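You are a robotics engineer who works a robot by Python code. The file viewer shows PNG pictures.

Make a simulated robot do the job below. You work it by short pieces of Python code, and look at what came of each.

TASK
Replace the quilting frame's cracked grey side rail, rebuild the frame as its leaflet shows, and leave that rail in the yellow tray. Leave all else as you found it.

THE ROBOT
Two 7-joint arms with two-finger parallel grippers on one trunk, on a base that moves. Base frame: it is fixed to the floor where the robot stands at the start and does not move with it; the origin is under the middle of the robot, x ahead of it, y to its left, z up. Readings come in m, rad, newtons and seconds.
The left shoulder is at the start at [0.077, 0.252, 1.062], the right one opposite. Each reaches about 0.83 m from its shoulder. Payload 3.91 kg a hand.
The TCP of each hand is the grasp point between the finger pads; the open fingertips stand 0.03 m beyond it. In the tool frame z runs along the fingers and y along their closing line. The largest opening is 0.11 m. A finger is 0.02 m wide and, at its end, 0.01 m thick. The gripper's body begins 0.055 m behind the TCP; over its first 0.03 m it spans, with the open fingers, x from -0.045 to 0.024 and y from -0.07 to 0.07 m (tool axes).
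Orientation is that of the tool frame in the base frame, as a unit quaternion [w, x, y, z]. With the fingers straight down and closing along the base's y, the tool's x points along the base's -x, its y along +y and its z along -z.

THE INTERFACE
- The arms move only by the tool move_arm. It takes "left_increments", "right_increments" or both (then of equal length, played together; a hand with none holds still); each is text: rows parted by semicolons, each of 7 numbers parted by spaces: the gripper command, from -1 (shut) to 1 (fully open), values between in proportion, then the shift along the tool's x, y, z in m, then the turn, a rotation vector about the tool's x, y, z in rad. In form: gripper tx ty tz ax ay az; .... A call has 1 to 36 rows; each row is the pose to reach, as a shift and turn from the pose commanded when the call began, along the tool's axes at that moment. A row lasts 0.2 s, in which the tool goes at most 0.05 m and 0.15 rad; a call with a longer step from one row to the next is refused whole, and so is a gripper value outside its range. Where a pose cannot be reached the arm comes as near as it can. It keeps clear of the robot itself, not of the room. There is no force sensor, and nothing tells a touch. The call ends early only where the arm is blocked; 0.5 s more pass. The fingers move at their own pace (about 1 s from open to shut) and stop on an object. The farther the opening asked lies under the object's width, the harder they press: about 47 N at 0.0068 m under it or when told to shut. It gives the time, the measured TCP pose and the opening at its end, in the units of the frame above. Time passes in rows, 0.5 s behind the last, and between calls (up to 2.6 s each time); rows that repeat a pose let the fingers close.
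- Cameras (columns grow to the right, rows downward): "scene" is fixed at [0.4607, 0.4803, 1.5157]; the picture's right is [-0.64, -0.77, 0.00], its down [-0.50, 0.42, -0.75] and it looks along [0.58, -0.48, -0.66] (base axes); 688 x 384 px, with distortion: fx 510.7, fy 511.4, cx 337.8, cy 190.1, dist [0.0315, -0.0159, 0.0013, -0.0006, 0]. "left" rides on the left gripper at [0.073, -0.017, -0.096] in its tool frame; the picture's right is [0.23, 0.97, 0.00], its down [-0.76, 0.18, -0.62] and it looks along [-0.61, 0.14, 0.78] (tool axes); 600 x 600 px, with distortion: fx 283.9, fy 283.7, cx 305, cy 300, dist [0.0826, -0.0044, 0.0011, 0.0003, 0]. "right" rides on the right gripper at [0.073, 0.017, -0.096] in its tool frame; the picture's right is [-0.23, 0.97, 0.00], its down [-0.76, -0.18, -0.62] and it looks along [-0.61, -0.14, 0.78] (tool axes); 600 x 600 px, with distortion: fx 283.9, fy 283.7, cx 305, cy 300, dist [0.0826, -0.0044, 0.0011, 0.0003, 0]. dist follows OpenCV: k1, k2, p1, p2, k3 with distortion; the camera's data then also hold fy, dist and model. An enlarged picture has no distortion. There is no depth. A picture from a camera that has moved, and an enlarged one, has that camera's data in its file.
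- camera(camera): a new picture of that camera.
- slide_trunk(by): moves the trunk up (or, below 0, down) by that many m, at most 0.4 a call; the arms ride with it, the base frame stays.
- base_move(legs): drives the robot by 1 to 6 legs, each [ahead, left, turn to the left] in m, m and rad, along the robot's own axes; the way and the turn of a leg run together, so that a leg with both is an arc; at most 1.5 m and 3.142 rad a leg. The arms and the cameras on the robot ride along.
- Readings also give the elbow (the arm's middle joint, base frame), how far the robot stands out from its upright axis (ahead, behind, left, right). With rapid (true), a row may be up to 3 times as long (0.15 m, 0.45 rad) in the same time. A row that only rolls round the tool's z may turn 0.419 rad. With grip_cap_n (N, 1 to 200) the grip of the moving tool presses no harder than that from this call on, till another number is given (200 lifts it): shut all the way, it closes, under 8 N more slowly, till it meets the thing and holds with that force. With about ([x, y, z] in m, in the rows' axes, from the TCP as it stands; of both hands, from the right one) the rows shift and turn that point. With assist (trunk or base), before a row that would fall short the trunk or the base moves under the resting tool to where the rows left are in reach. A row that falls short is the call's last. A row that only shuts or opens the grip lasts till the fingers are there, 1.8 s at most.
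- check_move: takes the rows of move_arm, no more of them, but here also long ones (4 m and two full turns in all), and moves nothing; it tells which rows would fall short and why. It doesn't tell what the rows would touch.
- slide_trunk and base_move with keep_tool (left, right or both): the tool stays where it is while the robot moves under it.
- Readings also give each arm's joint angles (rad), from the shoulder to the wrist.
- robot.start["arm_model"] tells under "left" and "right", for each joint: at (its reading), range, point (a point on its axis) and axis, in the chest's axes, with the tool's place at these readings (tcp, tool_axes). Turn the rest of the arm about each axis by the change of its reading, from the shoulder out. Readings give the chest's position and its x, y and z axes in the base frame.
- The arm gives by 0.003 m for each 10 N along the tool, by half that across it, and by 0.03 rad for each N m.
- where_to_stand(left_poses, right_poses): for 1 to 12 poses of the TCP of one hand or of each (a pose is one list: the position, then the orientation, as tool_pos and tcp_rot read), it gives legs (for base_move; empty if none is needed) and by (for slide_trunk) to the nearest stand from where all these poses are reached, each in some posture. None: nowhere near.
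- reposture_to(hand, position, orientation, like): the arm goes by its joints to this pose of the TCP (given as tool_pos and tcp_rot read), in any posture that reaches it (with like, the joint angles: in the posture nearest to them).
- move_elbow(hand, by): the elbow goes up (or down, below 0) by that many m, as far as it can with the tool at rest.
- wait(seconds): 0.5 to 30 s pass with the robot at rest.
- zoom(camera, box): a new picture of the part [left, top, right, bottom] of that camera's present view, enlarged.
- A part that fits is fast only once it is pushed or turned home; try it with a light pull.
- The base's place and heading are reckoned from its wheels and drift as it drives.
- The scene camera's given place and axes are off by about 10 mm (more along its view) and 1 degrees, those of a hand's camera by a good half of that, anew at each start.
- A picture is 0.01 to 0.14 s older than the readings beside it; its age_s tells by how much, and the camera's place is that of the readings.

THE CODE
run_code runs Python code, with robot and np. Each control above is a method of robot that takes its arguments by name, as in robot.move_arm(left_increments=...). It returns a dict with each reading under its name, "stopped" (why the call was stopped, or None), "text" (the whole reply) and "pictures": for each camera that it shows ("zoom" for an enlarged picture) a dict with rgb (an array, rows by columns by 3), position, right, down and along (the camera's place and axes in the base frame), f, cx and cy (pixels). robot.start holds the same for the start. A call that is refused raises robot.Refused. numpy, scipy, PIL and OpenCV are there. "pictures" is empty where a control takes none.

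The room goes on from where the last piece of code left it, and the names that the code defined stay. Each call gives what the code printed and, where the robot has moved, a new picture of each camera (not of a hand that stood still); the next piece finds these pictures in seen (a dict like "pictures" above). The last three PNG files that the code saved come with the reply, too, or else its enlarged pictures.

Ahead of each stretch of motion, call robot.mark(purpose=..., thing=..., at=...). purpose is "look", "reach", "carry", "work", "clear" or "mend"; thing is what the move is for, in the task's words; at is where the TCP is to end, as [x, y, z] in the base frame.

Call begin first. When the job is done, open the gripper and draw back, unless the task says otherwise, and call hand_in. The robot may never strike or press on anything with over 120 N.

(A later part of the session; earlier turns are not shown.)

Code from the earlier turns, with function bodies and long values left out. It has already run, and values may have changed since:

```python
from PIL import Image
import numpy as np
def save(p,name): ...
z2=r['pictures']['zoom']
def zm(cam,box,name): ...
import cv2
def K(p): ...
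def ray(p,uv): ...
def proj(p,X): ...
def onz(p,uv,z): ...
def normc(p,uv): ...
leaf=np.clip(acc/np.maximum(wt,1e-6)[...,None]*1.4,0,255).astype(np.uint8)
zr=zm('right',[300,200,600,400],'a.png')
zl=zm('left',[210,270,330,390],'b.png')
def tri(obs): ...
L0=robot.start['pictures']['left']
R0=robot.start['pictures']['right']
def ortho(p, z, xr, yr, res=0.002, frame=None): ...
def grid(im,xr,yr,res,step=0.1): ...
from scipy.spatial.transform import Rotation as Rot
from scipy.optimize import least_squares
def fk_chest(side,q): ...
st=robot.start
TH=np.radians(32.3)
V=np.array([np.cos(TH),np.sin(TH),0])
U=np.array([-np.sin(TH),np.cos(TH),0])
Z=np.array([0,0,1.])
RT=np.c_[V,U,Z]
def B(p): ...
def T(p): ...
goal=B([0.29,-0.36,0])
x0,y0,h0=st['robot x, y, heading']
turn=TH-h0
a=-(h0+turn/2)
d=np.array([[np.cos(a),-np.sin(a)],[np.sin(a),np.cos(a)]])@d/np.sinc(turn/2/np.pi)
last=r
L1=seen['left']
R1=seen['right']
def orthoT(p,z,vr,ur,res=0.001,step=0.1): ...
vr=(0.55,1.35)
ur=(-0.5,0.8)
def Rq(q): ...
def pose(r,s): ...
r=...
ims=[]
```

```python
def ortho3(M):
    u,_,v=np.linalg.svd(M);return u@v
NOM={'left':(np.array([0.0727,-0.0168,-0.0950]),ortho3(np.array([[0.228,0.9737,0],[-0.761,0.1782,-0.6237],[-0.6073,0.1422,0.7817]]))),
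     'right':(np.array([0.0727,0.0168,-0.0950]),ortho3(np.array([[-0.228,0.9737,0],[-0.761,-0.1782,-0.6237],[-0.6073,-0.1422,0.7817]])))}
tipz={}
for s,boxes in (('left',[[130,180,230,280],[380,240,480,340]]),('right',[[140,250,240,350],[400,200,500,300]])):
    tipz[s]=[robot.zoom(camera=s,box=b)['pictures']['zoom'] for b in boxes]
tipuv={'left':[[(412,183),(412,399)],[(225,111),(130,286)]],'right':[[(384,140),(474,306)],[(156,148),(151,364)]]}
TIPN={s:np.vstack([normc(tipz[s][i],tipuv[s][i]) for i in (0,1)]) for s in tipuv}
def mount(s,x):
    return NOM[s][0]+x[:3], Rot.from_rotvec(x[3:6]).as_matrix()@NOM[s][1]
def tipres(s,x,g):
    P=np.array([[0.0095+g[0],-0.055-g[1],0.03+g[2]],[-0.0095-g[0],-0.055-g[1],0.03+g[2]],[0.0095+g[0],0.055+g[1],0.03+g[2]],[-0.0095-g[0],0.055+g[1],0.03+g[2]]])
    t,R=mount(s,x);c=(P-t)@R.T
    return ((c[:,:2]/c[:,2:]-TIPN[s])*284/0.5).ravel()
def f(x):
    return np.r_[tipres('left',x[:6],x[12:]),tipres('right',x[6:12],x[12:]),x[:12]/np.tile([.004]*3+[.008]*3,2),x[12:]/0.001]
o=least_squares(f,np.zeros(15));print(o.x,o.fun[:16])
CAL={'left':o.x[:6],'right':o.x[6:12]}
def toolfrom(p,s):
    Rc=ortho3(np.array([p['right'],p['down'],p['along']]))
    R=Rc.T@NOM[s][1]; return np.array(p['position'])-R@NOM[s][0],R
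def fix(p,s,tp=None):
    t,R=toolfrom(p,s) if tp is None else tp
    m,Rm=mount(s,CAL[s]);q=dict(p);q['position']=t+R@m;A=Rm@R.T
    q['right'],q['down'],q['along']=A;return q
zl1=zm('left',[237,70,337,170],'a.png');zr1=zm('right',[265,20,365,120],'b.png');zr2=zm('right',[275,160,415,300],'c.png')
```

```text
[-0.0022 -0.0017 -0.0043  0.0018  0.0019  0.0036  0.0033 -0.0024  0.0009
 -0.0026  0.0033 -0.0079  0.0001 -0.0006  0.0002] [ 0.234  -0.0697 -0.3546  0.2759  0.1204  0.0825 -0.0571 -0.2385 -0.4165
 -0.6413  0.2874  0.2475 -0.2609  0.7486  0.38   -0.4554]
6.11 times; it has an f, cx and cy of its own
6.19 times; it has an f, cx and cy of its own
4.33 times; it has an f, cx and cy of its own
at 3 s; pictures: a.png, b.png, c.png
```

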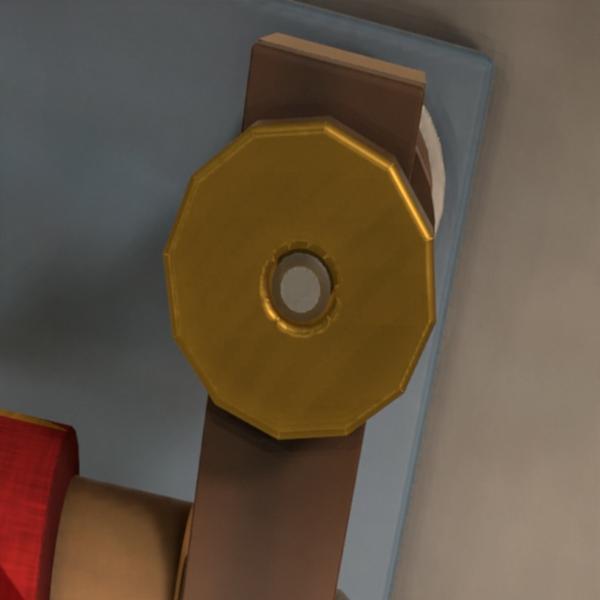

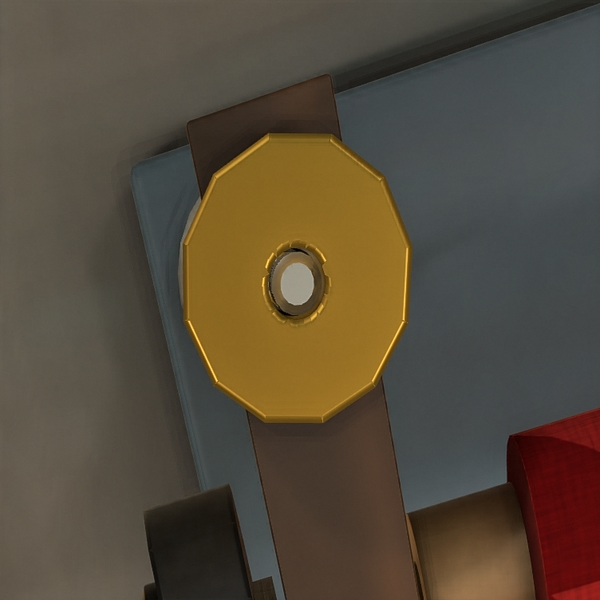

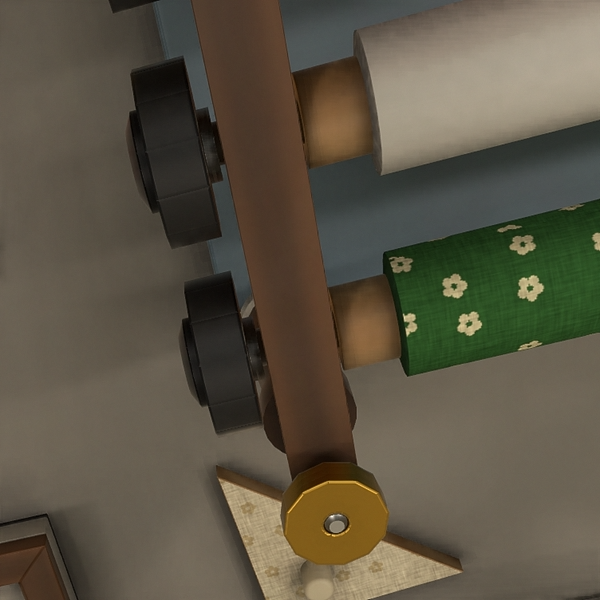

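```python
zl1f=fix(zl1,'left');zr1f=fix(zr1,'right');zr2f=fix(zr2,'right');L1f=fix(L1,'left');R1f=fix(R1,'right')
for nm,ob in (('FL',[(zl1f,(300,289)),(z2,(415,313))]),('FR',[(zr1f,(297,284)),(z2,(485,73))]),('BR',[(zr2f,(337,524)),(z2,(313,37))])):
    X,e=tri(ob);print(nm,T(X),e)
za=zm('left',[0,0,300,300],'a.png');zb=zm('right',[300,0,600,300],'b.png')
```

```text
FL [ 0.7024 -0.1957  0.9548] [0.0041, 0.0041]
FR [ 0.7087 -0.4963  0.9445] [0.0003, 0.0003]
BR [ 0.8915 -0.4919  0.9474] [0.0031, 0.0031]
2.14 times; it has an f, cx and cy of its own
2.14 times; it has an f, cx and cy of its own
at 3 s; pictures: a.png, b.png
```

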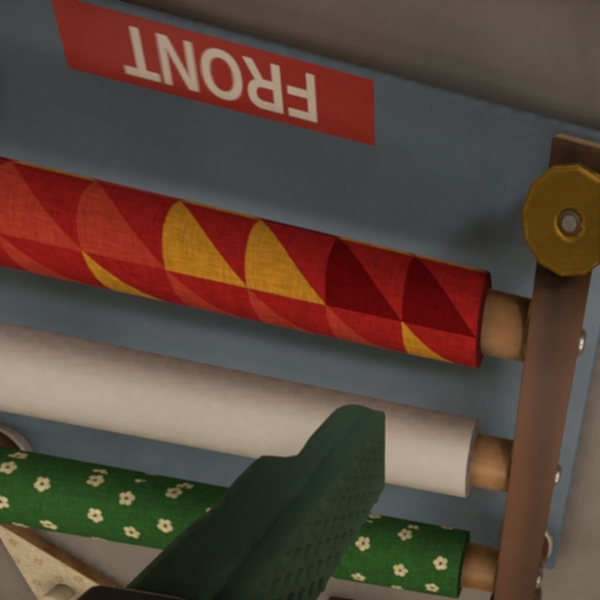

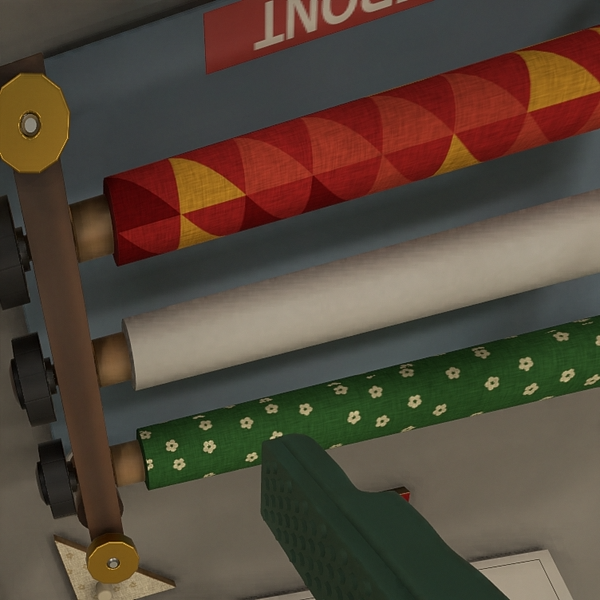

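```python
zaf=fix(za,'left');zbf=fix(zb,'right')
for a_,b_ in (((67,67),(207,73)),((83,252),(455,132)),((165,268),(528,111)),((125,77),(254,49)),((41,485),(454,372))):
    X,e=tri([(zaf,a_),(zbf,b_)]);print(T(X),e)
print('corner',[ (T(x[0]),x[1]) for x in [tri([(fix(zr,'right'),(599,153)),(fix(zl,'left'),(400,250))]),tri([(zl1f,(490,60)),(fix(zl,'left'),(400,250))]),tri([(zr1f,(132,166)),(fix(zr,'right'),(195,395))])]])
for z in (0.93,0.94,0.95):
    print(z,T(onz(zl1f,(300,289),z)),T(onz(zr1f,(297,284),z)),T(onz(zr2f,(337,524),z)))
```

```text
[ 0.7114 -0.4062  0.812 ] [0.001, 0.001]
[ 0.7469 -0.3444  0.9172] [0.0008, 0.0008]
[ 0.746  -0.3201  0.9171] [0.0004, 0.0004]
[ 0.7083 -0.3843  0.8121] [0.0018, 0.0018]
[ 0.8175 -0.3516  0.9548] [0.0034, 0.0034]
corner [(array([ 0.6943, -0.1924,  0.8016]), [0.0007, 0.0007]), (array([ 0.6791, -0.1816,  0.8228]), [0.0038, 0.0038]), (array([ 0.6865, -0.5232,  0.8103]), [0.0069, 0.0069])]
0.93 [[ 0.7014 -0.1962  0.93  ]] [[ 0.7091 -0.4959  0.93  ]] [[ 0.9003 -0.4906  0.93  ]]
0.94 [[ 0.7001 -0.196   0.94  ]] [[ 0.709  -0.4962  0.94  ]] [[ 0.8931 -0.491   0.94  ]]
0.95 [[ 0.6989 -0.1957  0.95  ]] [[ 0.7089 -0.4964  0.95  ]] [[ 0.8858 -0.4915  0.95  ]]
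at 3 s; pictures: none, as the robot has not moved
```

```python
TH=np.radians(33.9)
V=np.array([np.cos(TH),np.sin(TH),0]);U=np.array([-np.sin(TH),np.cos(TH),0]);RT=np.c_[V,U,Z]
print(T(onz(zl1f,(300,289),.935)),T(onz(zr1f,(297,284),.935)),T(onz(zr2f,(337,524),.935)),T([0.4363,-0.148,0]))
D0=np.diag([-1.,1,-1])
def RD(yaw=0,pitch=0,roll=0):
    # tool orientation in table axes; yaw about z (deg), pitch>0 leans the fingers away from the robot
    return Rot.from_euler('z',yaw,degrees=True).as_matrix()@Rot.from_euler('y',-pitch,degrees=True).as_matrix()@Rot.from_euler('x',roll,degrees=True).as_matrix()@D0
def meas(r,s):
    t,R=pose(r,s);return T(t),RT.T@R
def ang(R):
    return Rot.from_matrix(R@D0).as_euler('xyz',degrees=True)
cmd={};grip={'left':1.0,'right':1.0}
for s,p in (('left',L1),('right',R1)):
    t,R=meas(last,s);t2,R2=toolfrom(p,s);cmd[s]=((t+T(t2))/2,ortho3(R+RT.T@R2));print(s,cmd[s][0],ang(cmd[s][1]))
def G(w): return float(np.clip(w/0.055-1,-1,1))
def path(s,wps,vmax=0.04,wmax=0.13,blend=0.03,acc=0.02,n=None,vend=None):
    # wps: list of (pos,R or None,grip or None); rounded corners, eased ends
    P=[cmd[s][0]];Rs=[cmd[s][1]];Gs=[grip[s]]
    for w in wps:
        P.append(np.array(w[0],float));Rs.append(Rs[-1] if len(w)<2 or w[1] is None else w[1]);Gs.append(Gs[-1] if len(w)<3 or w[2] is None else w[2])
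    rv=[Rot.from_matrix(R@Rs[0].T).as_rotvec() for R in Rs]
    k=vmax/wmax
    Q=np.c_[np.array(P),np.array(rv)*k,np.array(Gs)]
    dist=lambda a,b:max(np.linalg.norm(a[:3]-b[:3]),np.linalg.norm(a[3:6]-b[3:6]),1e-6)
    pts=[Q[0]]
    for i in range(1,len(Q)-1):
        l0,l1=dist(Q[i-1],Q[i]),dist(Q[i],Q[i+1]);b0=min(blend,l0*0.5);b1=min(blend,l1*0.5)
        a=Q[i]+(Q[i-1]-Q[i])*b0/l0;c=Q[i]+(Q[i+1]-Q[i])*b1/l1
        for t in np.linspace(0,1,12): pts.append((1-t)**2*a+2*t*(1-t)*Q[i]+t*t*c)
    pts.append(Q[-1]);pts=np.array(pts)
    sl=np.r_[0,np.cumsum([dist(pts[i],pts[i+1]) for i in range(len(pts)-1)])];Ltot=sl[-1]
    ss=np.linspace(0,Ltot,400);sm=(ss[1:]+ss[:-1])/2
    ae=acc if vend is None else vend
    vel=np.minimum(vmax,np.minimum(np.sqrt(2*acc*sm),np.sqrt(2*ae*(Ltot-sm))))
    tt=np.r_[0,np.cumsum(np.diff(ss)/vel)]
    N=max(1,int(np.ceil(tt[-1]))) if n is None else n
    out=[]
    for j in range(1,N+1):
        sj=np.interp(tt[-1]*j/N,tt,ss);q=np.array([np.interp(sj,sl,pts[:,c]) for c in range(7)])
        out.append((q[:3],Rot.from_rotvec(q[3:6]/k).as_matrix()@Rs[0],float(q[6])))
    return out
def txt(s,rows):
    p0,R0_=cmd[s];o=[]
    for p,R,g in rows:
        d=R0_.T@(p-p0);a=Rot.from_matrix(R0_.T@R).as_rotvec()
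        o.append('%.4f %.5f %.5f %.5f %.5f %.5f %.5f'%(g,*d,*a))
    return '; '.join(o)
def kw(left,right):
    k={}
    if left and right:
        n=max(len(left),len(right));left=left+[left[-1]]*(n-len(left));right=right+[right[-1]]*(n-len(right))
    if left:k['left_increments']=txt('left',left)
    if right:k['right_increments']=txt('right',right)
    return k
def check(left=None,right=None):
    r=robot.check_move(**kw(left,right));print(r['text']);return r
LOG=[]
def show(r,ss=('left','right')):
    for s in ss:
        t,R=meas(r,s);print(' %s t=%.1f pos'%(s,r['t']),t,'err mm',((t-cmd[s][0])*1000).round(1),'ang',ang(R).round(2),'w',r[s+'_width'],'q',r[s+'_joint angles'])
def run(left=None,right=None,quiet=False,**k):
    global last
    r=robot.move_arm(**kw(left,right),**k);last=r;LOG.append({a:b for a,b in r.items() if a!='pictures'})
    for s,rows in (('left',left),('right',right)):
        if rows: cmd[s]=(rows[-1][0].copy(),rows[-1][1].copy());grip[s]=rows[-1][2]
    if not quiet: show(r,[s for s,x in (('left',left),('right',right)) if x])
    if r['stopped']:
        print('STOPPED',r['text']);raise RuntimeError('stopped')
    return r
def both(wl,wr,**k):
    n=max(len(path('left',wl,**k)),len(path('right',wr,**k)))
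    return path('left',wl,n=n,**k),path('right',wr,n=n,**k)
def mark(pu,th,at): robot.mark(purpose=pu,thing=th,at=[float(x) for x in B(at)])
FL=T(onz(zl1f,(300,289),.935))[0];FR=T(onz(zr1f,(297,284),.935))[0];BR=T(onz(zr2f,(337,524),.935))[0]
l,r_=both([(FL+[0,0,0.06],RD(),G(0.06))],[(FR+[0,0,0.06],RD(),G(0.06))])
check(l,r_)
for s,Ps in (('left',[FL+[0.19,0,0.02],[0.86,-0.37,0.93],[0.81,-0.51,0.90],[0.65,-0.13,0.83]]),('right',[BR+[0,0,.02],[0.72,-0.76,0.86],[0.63,-0.5,0.83]])):
    for p in Ps:
        print(s,p);check(**{s:[(np.array(p),RD(),1.0)]})
```

```text
[[ 0.695  -0.2156  0.935 ]] [[ 0.6949 -0.5157  0.935 ]] [[ 0.8827 -0.5156  0.935 ]] [ 0.2796 -0.3662  0.    ]
left [ 0.7397 -0.1924  1.0373] [ 0.0162  0.2202 -0.9918]
right [ 0.7665 -0.5379  1.1036] [ 0.0204  0.1147 -0.9271]
every row is in reach
left [ 0.885  -0.2156  0.955 ]
every row is in reach
left [0.86, -0.37, 0.93]
every row is in reach
left [0.81, -0.51, 0.9]
left hand would fall short: row 1 (row 1: the arm would meet the other arm; short by 0.09 m and 0.0 rad; the last pose is in reach with the trunk moved by 0.05 m; with assist the robot looks for a place from which the rows are in reach)
left [0.65, -0.13, 0.83]
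every row is in reach
right [ 0.8827 -0.5156  0.955 ]
every row is in reach
right [0.72, -0.76, 0.86]
every row is in reach
right [0.63, -0.5, 0.83]
every row is in reach
at 3 s; pictures: scene
```

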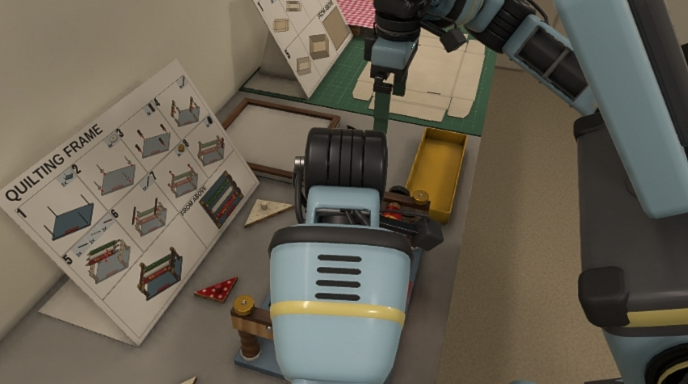

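```python
mark('reach','front brass nuts of the quilting frame',FL+[0,0,0.02])
r=run(l,r_)
VIEWS=[]
def snap(s,box=None,name=None):
    r=robot.camera(camera=s) if box is None else robot.zoom(camera=s,box=[int(b) for b in box])
    p=r['pictures'][s if box is None else 'zoom'];p['side']=s;p['t']=last['t']
    p['tool']=pose(last,s);p['w']=last[s+'_width']
    if name: save(p,name)
    return p
def zat(s,X,half=50,name=None):
    p=fix(snap(s),s);uv=proj(p,B(X))[0];uv=np.clip(uv,half,600-half)
    return snap(s,[uv[0]-half,uv[1]-half,uv[0]+half,uv[1]+half],name)
zl2=zat('left',FL,60,'a.png');zr3=zat('right',FR,60,'b.png')
```

```text
left t=5.0 pos [ 0.6912 -0.2148  0.9962] err mm [-3.8  0.8  1.2] ang [ 0.14  0.08 -0.07] w 0.0602 q [2.272, 0.714, -1.332, 2.114, 1.838, -1.796, 1.459]
 right t=5.0 pos [ 0.6929 -0.5172  0.9954] err mm [-2.  -1.5  0.4] ang [-0.03 -0.11  0.07] w 0.06 q [2.386, 0.691, -1.471, 2.08, -1.271, 1.702, -1.74]
at 5 s; pictures: scene, right, left, a.png, b.png
```

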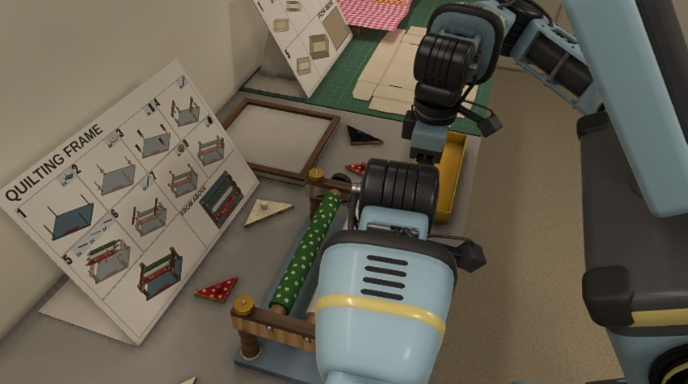

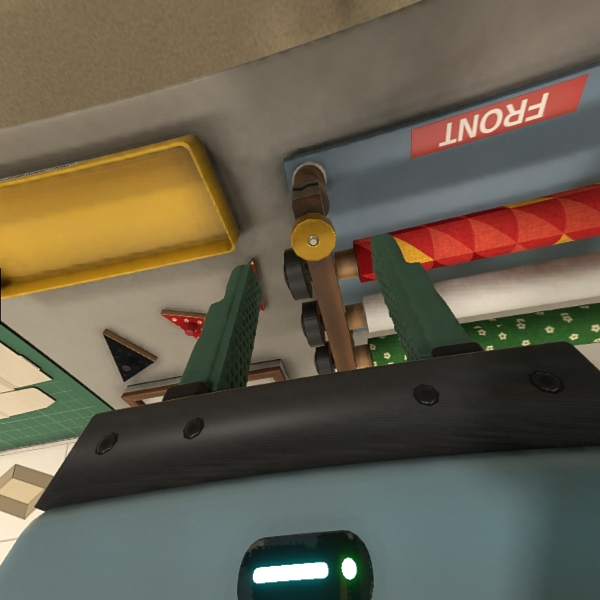

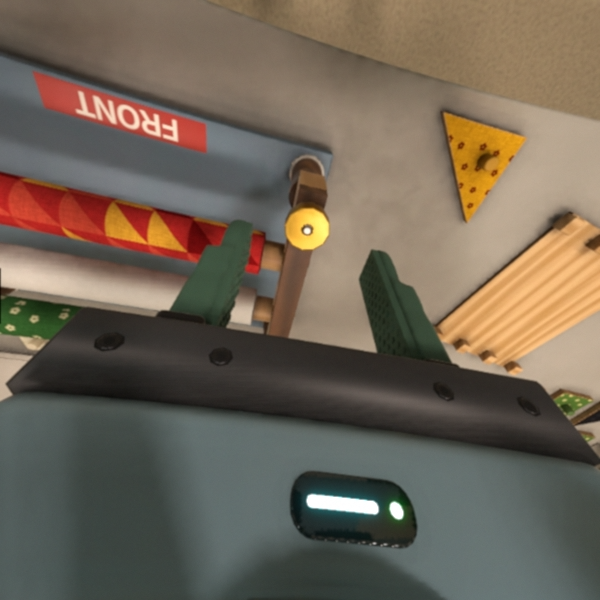

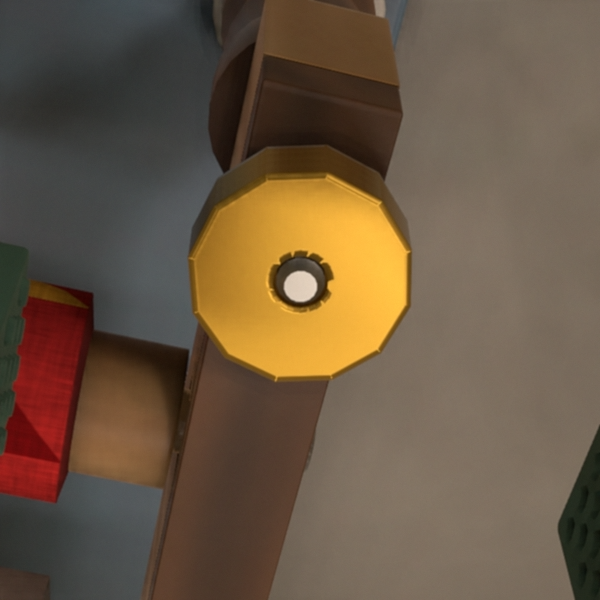

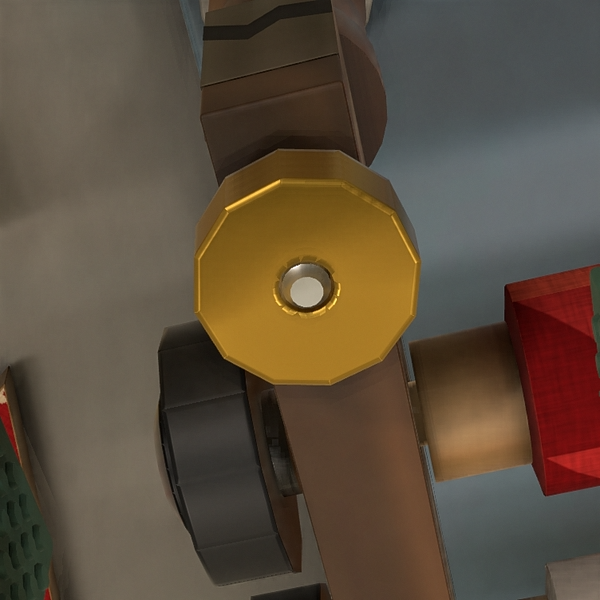

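```python
print(last['text'])
for s,p in (('left',zl2),('right',zr3)):
    t,R=toolfrom(p,s);print(s,T(t),ang(RT.T@R))
def Tt(obs):
    X,e=tri(obs);return T(X),e
zl2f=fix(zl2,'left');zr3f=fix(zr3,'right')
print('FL rod',Tt([(zl1f,(300,289)),(zl2f,(300,286))]))
print('FR rod',Tt([(zr1f,(297,284)),(zr3f,(307,291))]))
print('cap corner L',Tt([(zl1f,(252,45)),(zl2f,(261,85))]),Tt([(zl1f,(425,88)),(zl2f,(402,115))]))
print('cap corner R',Tt([(zr1f,(187,123)),(zr3f,(201,118))]),Tt([(zr1f,(332,76)),(zr3f,(342,82))]))
print('nut vertex L',Tt([(zl1f,(163,253)),(zl2f,(189,259))]),Tt([(zl1f,(436,320)),(zl2f,(409,306))]))
print('nut vertex R',Tt([(zr1f,(183,245)),(zr3f,(195,259))]),Tt([(zr1f,(409,322)),(zr3f,(416,315))]))
L2=seen['left'];R2=seen['right'];L2f=fix(L2,'left');R2f=fix(R2,'right')
print('label',Tt([(L2f,(45,106)),(R2f,(413,158))]),Tt([(L2f,(206,152)),(R2f,(578,110))]))
print('yellow patch',Tt([(L2f,(443,111)),(L1f,(432,26))]),Tt([(L2f,(525,137)),(L1f,(516,55))]),Tt([(L2f,(467,221)),(L1f,(458,157))]))
```

```text
t: 5.0
left_tool_pos: [0.6935, 0.2072, 0.9962]
left_tcp_rot: [-0.001, -0.291, 0.957, 0.001]
left_width: 0.0602
left_joint angles: [2.272, 0.714, -1.332, 2.114, 1.838, -1.796, 1.459]
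left_elbow: [0.4809, 0.4187, 1.1084]
right_tool_pos: [0.8636, -0.0428, 0.9954]
right_tcp_rot: [0.001, -0.292, 0.956, 0.0]
right_width: 0.06
right_joint angles: [2.386, 0.691, -1.471, 2.08, -1.271, 1.702, -1.74]
right_elbow: [0.9602, -0.3306, 1.1363]
left joints allow a turn about the tool's z of: [4.363, -1.571]
right joints allow a turn about the tool's z of: [4.887, -1.222]
trunk travel left (down, up): [-0.325, 0.189]
robot x, y, heading: [0.4311, -0.1511, 0.574]
stands out: [0.462, 0.311, 0.517, 0.506]
chest position: [0.4844, -0.1134, 1.0735]
chest axes: [[0.7113, 0.4598, -0.5317], [-0.5429, 0.8398, 0.0], [0.4465, 0.2886, 0.8469]]
left [ 0.6914 -0.2155  0.9951] [-0.0163 -0.0289 -0.1648]
right [ 0.6934 -0.5158  0.9944] [-0.1148  0.0149 -0.0144]
FL rod (array([ 0.6957, -0.2158,  0.9299]), [0.0, 0.0])
FR rod (array([ 0.695 , -0.5153,  0.9333]), [0.0004, 0.0004])
cap corner L (array([ 0.6778, -0.2248,  0.9145]), [0.0001, 0.0001]) (array([ 0.6775, -0.2068,  0.9141]), [0.0001, 0.0001])
cap corner R (array([ 0.6771, -0.5241,  0.918 ]), [0.0004, 0.0004]) (array([ 0.6773, -0.5064,  0.9171]), [0.0002, 0.0002])
nut vertex L (array([ 0.6956, -0.2298,  0.9293]), [0.0, 0.0]) (array([ 0.6955, -0.2017,  0.9291]), [0.0001, 0.0001])
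nut vertex R (array([ 0.6882, -0.5273,  0.9325]), [0.0004, 0.0004]) (array([ 0.7019, -0.5031,  0.9321]), [0.0003, 0.0003])
label (array([ 0.6983, -0.4247,  0.8138]), [0.0004, 0.0004]) (array([ 0.6985, -0.3063,  0.813 ]), [0.0002, 0.0002])
yellow patch (array([ 0.6263, -0.1107,  0.7899]), [0.0002, 0.0002]) (array([ 0.63  , -0.0312,  0.792 ]), [0.0001, 0.0001]) (array([ 0.7095, -0.0339,  0.7919]), [0.0001, 0.0001])
at 5 s; pictures: none, as the robot has not moved
```

```python
zc=snap('left',[260,120,360,220],'a.png');zd=snap('right',[260,130,360,230],'b.png');ze=snap('left',[420,190,600,390],'c.png')
```

```text
at 5 s; pictures: a.png, b.png, c.png
```

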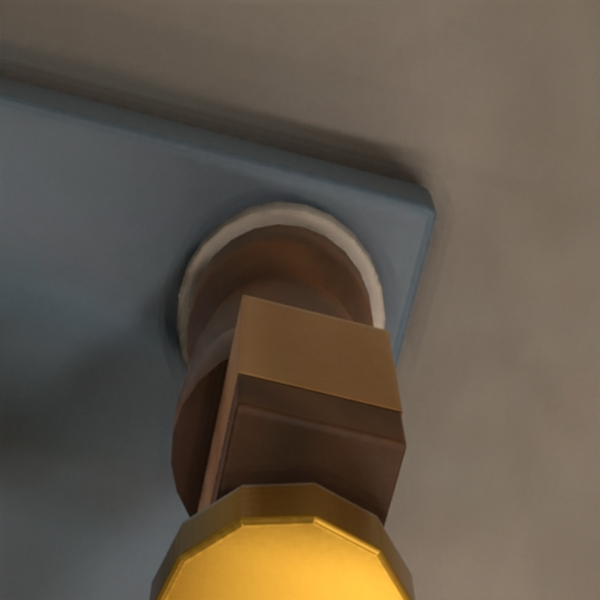

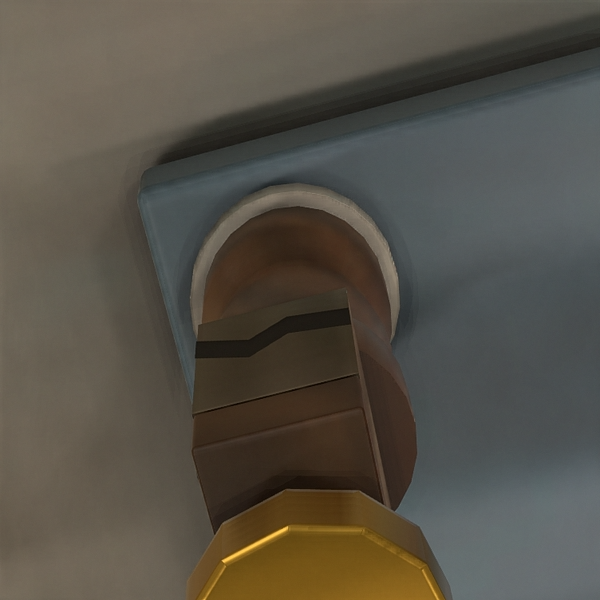

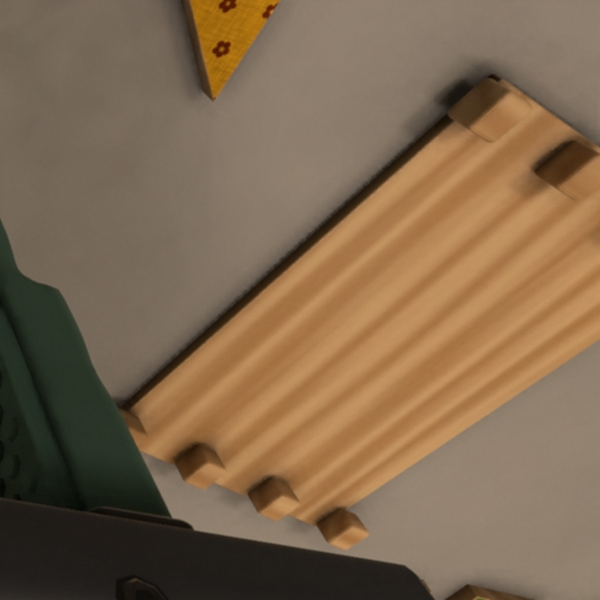

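```python
def onv(p,uv,v):
    d=T(ray(p,uv));o=T(p['position']);return o+d*((v-o[0])/d[:,0])[:,None]
def onu(p,uv,u):
    d=T(ray(p,uv));o=T(p['position']);return o+d*((u-o[1])/d[:,1])[:,None]
def onzT(p,uv,z): return T(onz(p,uv,z))
zcf=fix(zc,'left');zdf=fix(zd,'right');zef=fix(ze,'left');zlf=fix(zl,'left')
a=onzT(zcf,(300,178),0.813)[0];print(a,onv(zcf,(303,156),a[0]))
a=onzT(zdf,(300,158),0.813)[0];print(a,onv(zdf,(296,129),a[0]))
a=onzT(zlf,(300,277),0.813)[0];print(a,onv(zlf,(297,249),a[0]))
a=onzT(zcf,(238,405),0.916)[0];print('cap,rail L',a,onv(zcf,[(237,374),(243,294),(401,411),(389,332)],a[0]-0.0005))
a=onzT(zdf,(193,450),0.916)[0];print('cap,rail R',a,onv(zdf,[(192,414),(198,324),(358,373),(348,290)],a[0]-0.0005))
a=onzT(zdf,(290,526),0.931)[0];print('nut R',a,onv(zdf,[(284,489)],a[0]))
a=onzT(zcf,(243,519),0.931)[0];print('nut L',a,onv(zcf,[(245,485)],a[0]))
def Ffix(p,s):return fix(p,s)
vr=(0.55,1.15)
Image.fromarray(np.hstack([orthoT(L2f,0.80,vr,(-0.3,0.5)),orthoT(R2f,0.80,vr,(-1.0,-0.4))])).save('a.png')
```

```text
[ 0.6748 -0.2178  0.813 ] [[ 0.6748 -0.2172  0.7967]]
[ 0.6754 -0.5107  0.813 ] [[ 0.6754 -0.5111  0.7931]]
[ 0.6796 -0.2412  0.813 ] [[ 0.6796 -0.2438  0.7991]]
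cap,rail L [ 0.6768 -0.2248  0.916 ] [[ 0.6763 -0.2252  0.9077]
 [ 0.6763 -0.2251  0.8768]
 [ 0.6763 -0.2073  0.9069]
 [ 0.6763 -0.2071  0.8776]]
cap,rail R [ 0.6777 -0.5239  0.916 ] [[ 0.6772 -0.5242  0.9067]
 [ 0.6772 -0.5246  0.8754]
 [ 0.6772 -0.5063  0.9066]
 [ 0.6772 -0.5062  0.8769]]
nut R [ 0.6818 -0.5149  0.931 ] [[ 0.6818 -0.5154  0.9214]]
nut L [ 0.6825 -0.2228  0.931 ] [[ 0.6825 -0.2227  0.9218]]
at 5 s; pictures: a.png
```

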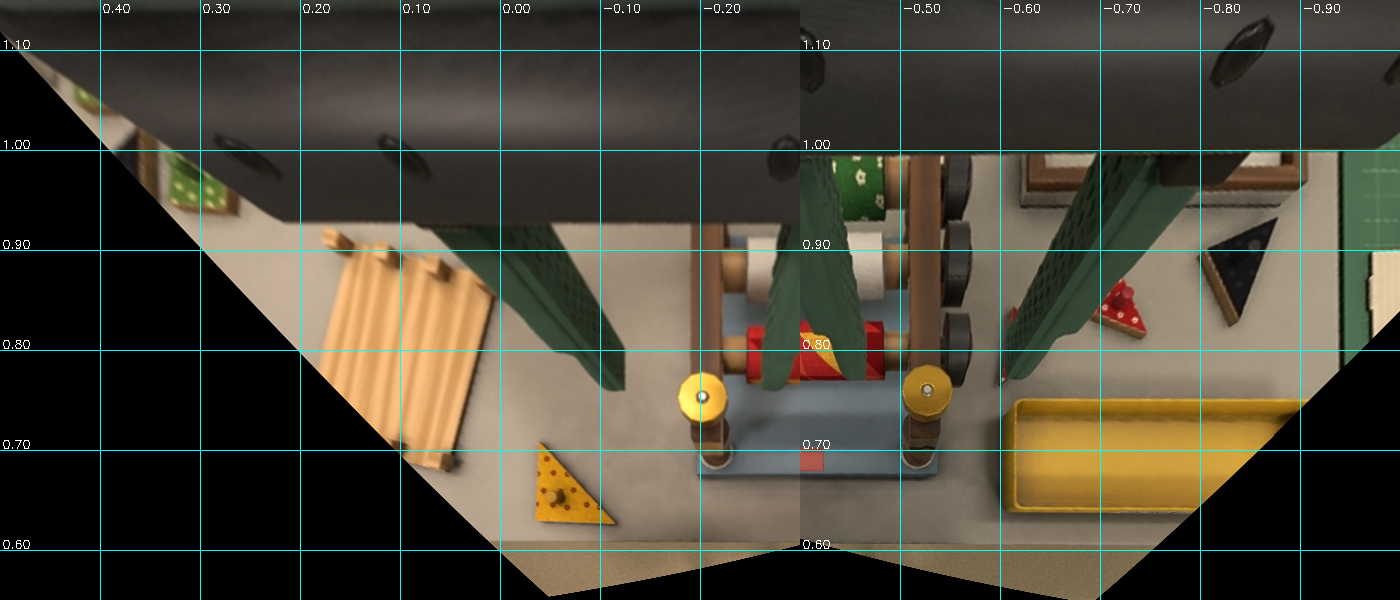

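```python
def est(s):
    t,R=meas(last,s);t2,R2=toolfrom(snap(s),s);return (t+T(t2))/2,ortho3(R+RT.T@R2)
for s in ('left','right'):
    cmd[s]=est(s);print(s,cmd[s][0],ang(cmd[s][1]))
ZT=0.798
FL=np.array([0.6953,-0.2158,0.931]);FR=np.array([0.695,-0.5154,0.931])
ZN=0.9505
l,r_=both([([FL[0],FL[1],ZN+0.02],RD(),G(0.05)),([FL[0],FL[1],ZN],RD(),G(0.045))],[([FR[0],FR[1],ZN+0.02],RD(),G(0.05)),([FR[0],FR[1],ZN],RD(),G(0.045))],vmax=0.025,acc=0.01)
mark('reach','front brass nuts',[FL[0],FL[1],ZN])
run(l,r_)
zl3=zat('left',FL,80,'a.png');zr4=zat('right',FR,80,'b.png')
for s in ('left','right'): print(est(s)[0])
```

```text
left [ 0.6913 -0.2152  0.9957] [ 0.0633  0.0237 -0.1192]
right [ 0.6932 -0.5165  0.9949] [-0.0741 -0.0474  0.0276]
 left t=6.7 pos [ 0.6961 -0.2158  0.9508] err mm [ 0.8 -0.   0.3] ang [-0.11  0.03 -0.18] w 0.0452 q [2.21, 0.728, -1.4, 2.143, 1.74, -1.723, 1.45]
 right t=6.7 pos [ 0.6952 -0.5147  0.9516] err mm [0.2 0.7 1.1] ang [-0.03 -0.11  0.07] w 0.0458 q [2.334, 0.695, -1.539, 2.112, -1.36, 1.628, -1.733]
[ 0.696  -0.2161  0.9502]
[ 0.696  -0.5145  0.9516]
at 7 s; pictures: scene, right, left, a.png, b.png
```

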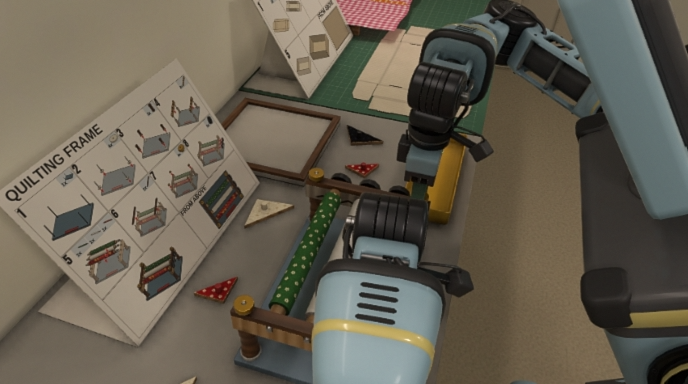

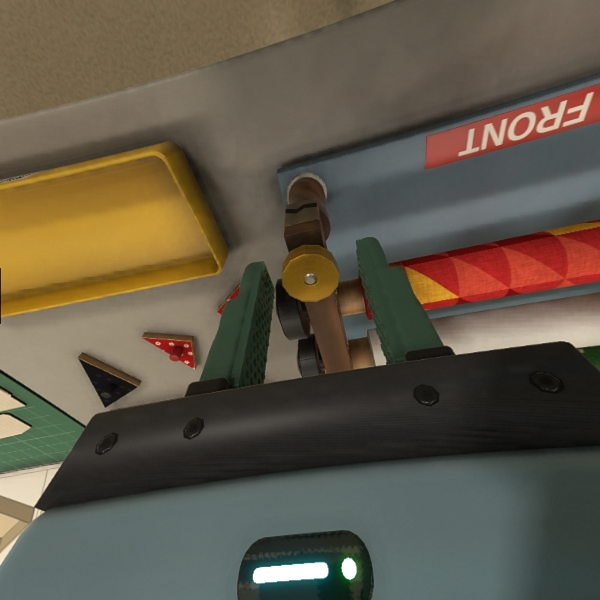

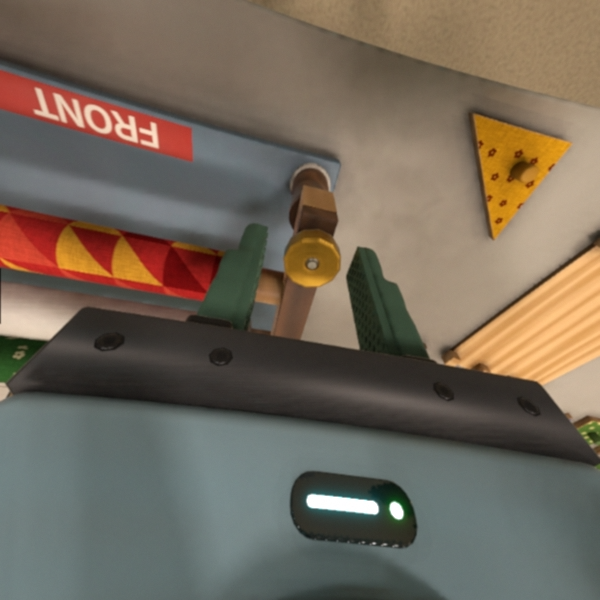

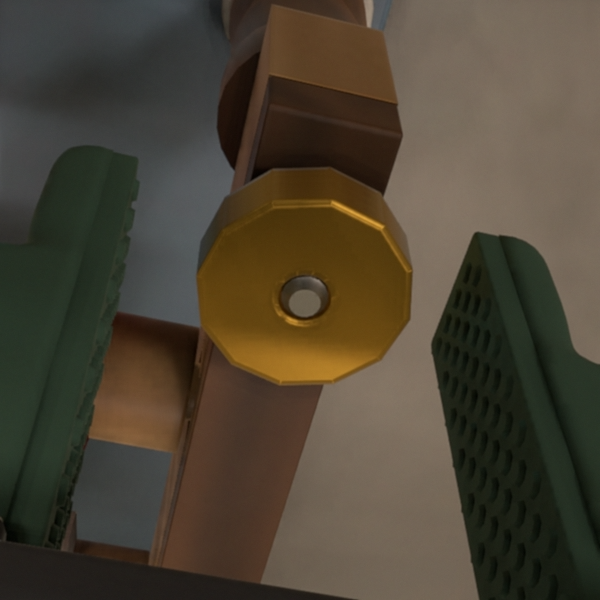

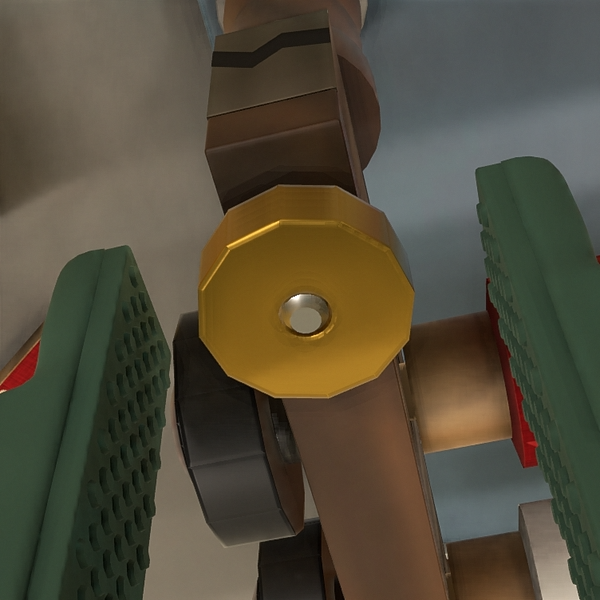

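```python
zl3f=fix(zl3,'left');zr4f=fix(zr4,'right')
a=Tt([(zl1f,(300,289)),(zl2f,(300,286)),(zl3f,(305,303))]);b=Tt([(zr1f,(297,284)),(zr3f,(307,291)),(zr4f,(306,320))]);print(a,b)
print(Tt([(zl1f,(163,253)),(zl2f,(189,259)),(zl3f,(197,274))]),Tt([(zr1f,(183,245)),(zr3f,(195,259)),(zr4f,(199,292))]))
def hold(s,g,n=1): return [(cmd[s][0].copy(),cmd[s][1].copy(),g)]*n
if abs(a[0][2]-0.932)<0.003 and abs(b[0][2]-0.932)<0.003:
    run(hold('left',-1),hold('right',-1))
    zl4=zat('left',FL,60,'a.png');zr5=zat('right',FR,60,'b.png')
    for s in ('left','right'): print(est(s)[0])
```

```text
(array([ 0.6953, -0.2156,  0.9314]), [0.0002, 0.0004, 0.0004]) (array([ 0.6949, -0.5152,  0.9351]), [0.0004, 0.0007, 0.0005])
(array([ 0.6955, -0.2296,  0.9298]), [0.0002, 0.0002, 0.0003]) (array([ 0.6881, -0.5272,  0.9345]), [0.0005, 0.0008, 0.0006])
at 7 s; pictures: none, as the robot has not moved
```

```python
run(hold('left',-1),hold('right',-1))
zl4=zat('left',FL,60,'a.png');zr5=zat('right',FR,60,'b.png')
for s in ('left','right'): print(est(s)[0])
```

```text
left t=7.2 pos [ 0.696  -0.2154  0.9508] err mm [0.7 0.4 0.3] ang [ 0.    0.   -0.18] w 0.0265 q [2.21, 0.73, -1.4, 2.145, 1.74, -1.724, 1.45]
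 right t=7.2 pos [ 0.6958 -0.5154  0.9516] err mm [ 0.8 -0.   1.1] ang [-0.25 -0.04  0.07] w 0.0267 q [2.334, 0.695, -1.541, 2.112, -1.36, 1.63, -1.733]
[ 0.696  -0.2156  0.9502]
[ 0.6963 -0.5151  0.9518]
at 7 s; pictures: scene, right, left, a.png, b.png
```

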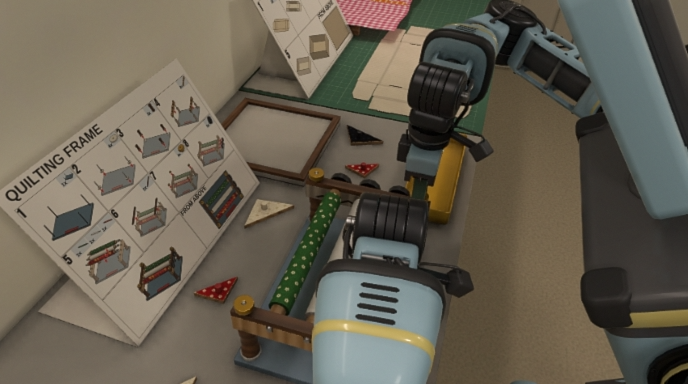

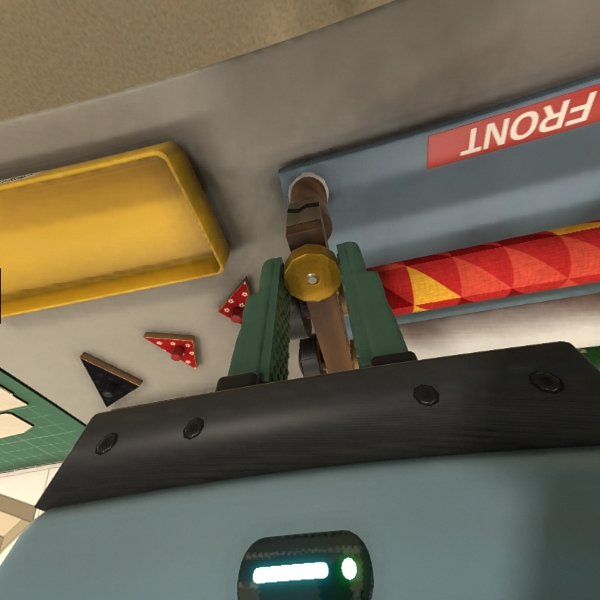

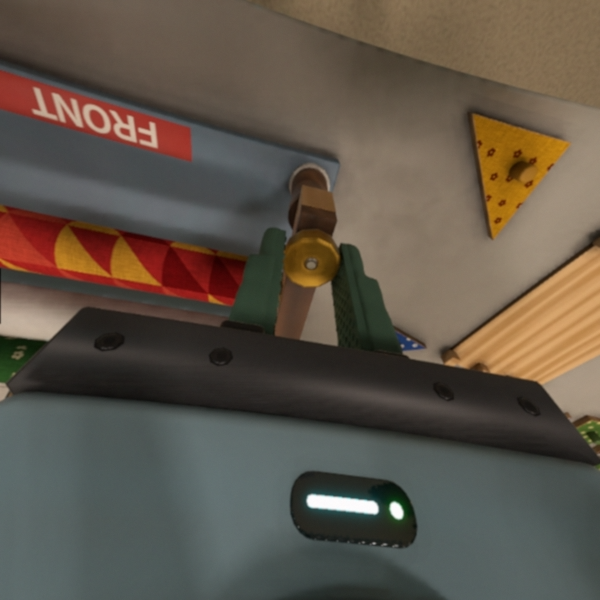

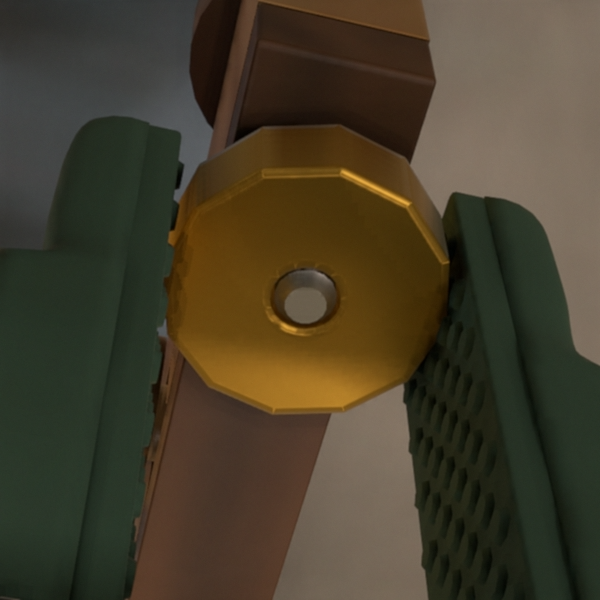

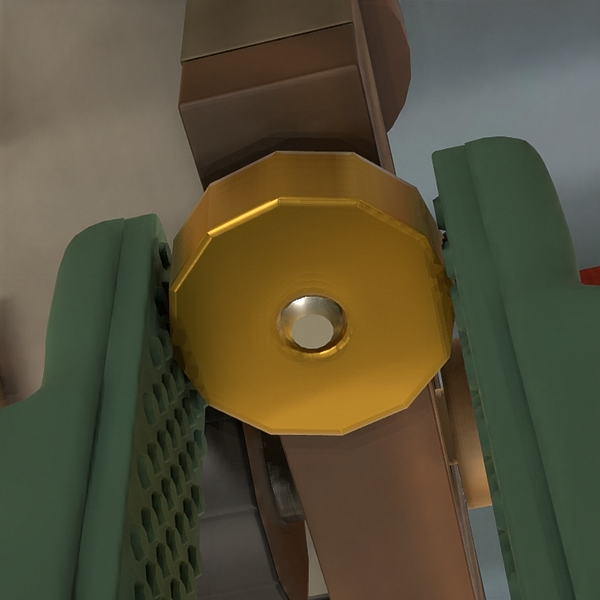

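```python
REC={'nutFL':dict(cmd=cmd['left'][0].copy(),est=est('left'),z=zl4),'nutFR':dict(cmd=cmd['right'][0].copy(),est=est('right'),z=zr5)}
def rel(s,d,g=None,**k): return path(s,[(cmd[s][0]+np.array(d,float),None,g)],**k)
mark('work','front left brass nut',cmd['left'][0]+[0,0,0.006])
run(rel('left',[0,0,0.006],n=3))
z=zat('left',FL,60,'a.png');print(est('left')[0])
```

```text
left t=8.1 pos [ 0.6974 -0.2163  0.9514] err mm [ 2.1 -0.5 -5.1] ang [ 0.14  0.08 -0.18] w 0.0265 q [2.213, 0.724, -1.398, 2.14, 1.745, -1.731, 1.449]
[ 0.6974 -0.2157  0.9517]
at 8 s; pictures: scene, a.png
```

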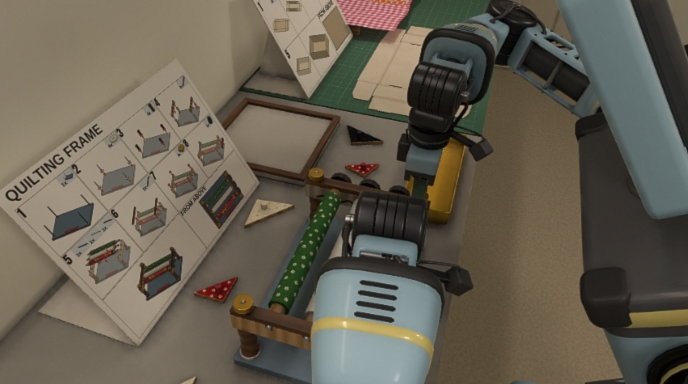

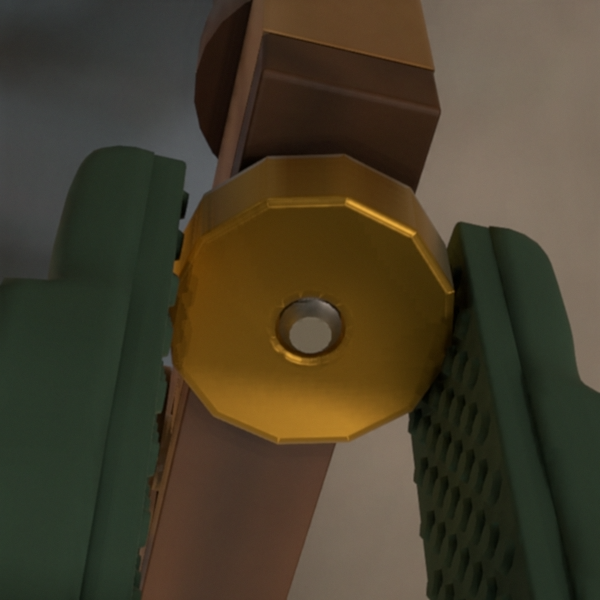

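```python
print(last['text'])
Rn=snap('right');Ln=snap('left')
Image.fromarray(np.hstack([Ln['rgb'],Rn['rgb']])).save('a.png')
Image.fromarray(cv2.resize(leaf[490:900,990:1450],None,fx=2.5,fy=2.5,interpolation=cv2.INTER_CUBIC)).save('b.png')
zs=robot.zoom(camera='scene',box=[225,285,405,384])['pictures']['zoom'];save(zs,'c.png')
```

```text
t: 8.1
left_tool_pos: [0.6995, 0.2094, 0.9514]
left_tcp_rot: [-0.001, -0.29, 0.957, 0.001]
left_width: 0.0265
left_joint angles: [2.213, 0.724, -1.398, 2.14, 1.745, -1.731, 1.449]
left_elbow: [0.4796, 0.4202, 1.0888]
right_tool_pos: [0.8653, -0.0397, 0.9519]
right_tcp_rot: [0.0, -0.29, 0.957, 0.0]
right_width: 0.0267
right_joint angles: [2.334, 0.698, -1.539, 2.114, -1.356, 1.63, -1.735]
right_elbow: [0.9648, -0.3278, 1.1165]
left joints allow a turn about the tool's z of: [4.363, -1.571]
trunk travel left (down, up): [-0.325, 0.189]
robot x, y, heading: [0.4311, -0.1511, 0.574]
stands out: [0.465, 0.311, 0.518, 0.506]
chest position: [0.4857, -0.1134, 1.0735]
chest axes: [[0.71, 0.4589, -0.5341], [-0.5427, 0.8399, 0.0002], [0.4486, 0.2897, 0.8454]]
at 8 s; pictures: a.png, b.png, c.png
```

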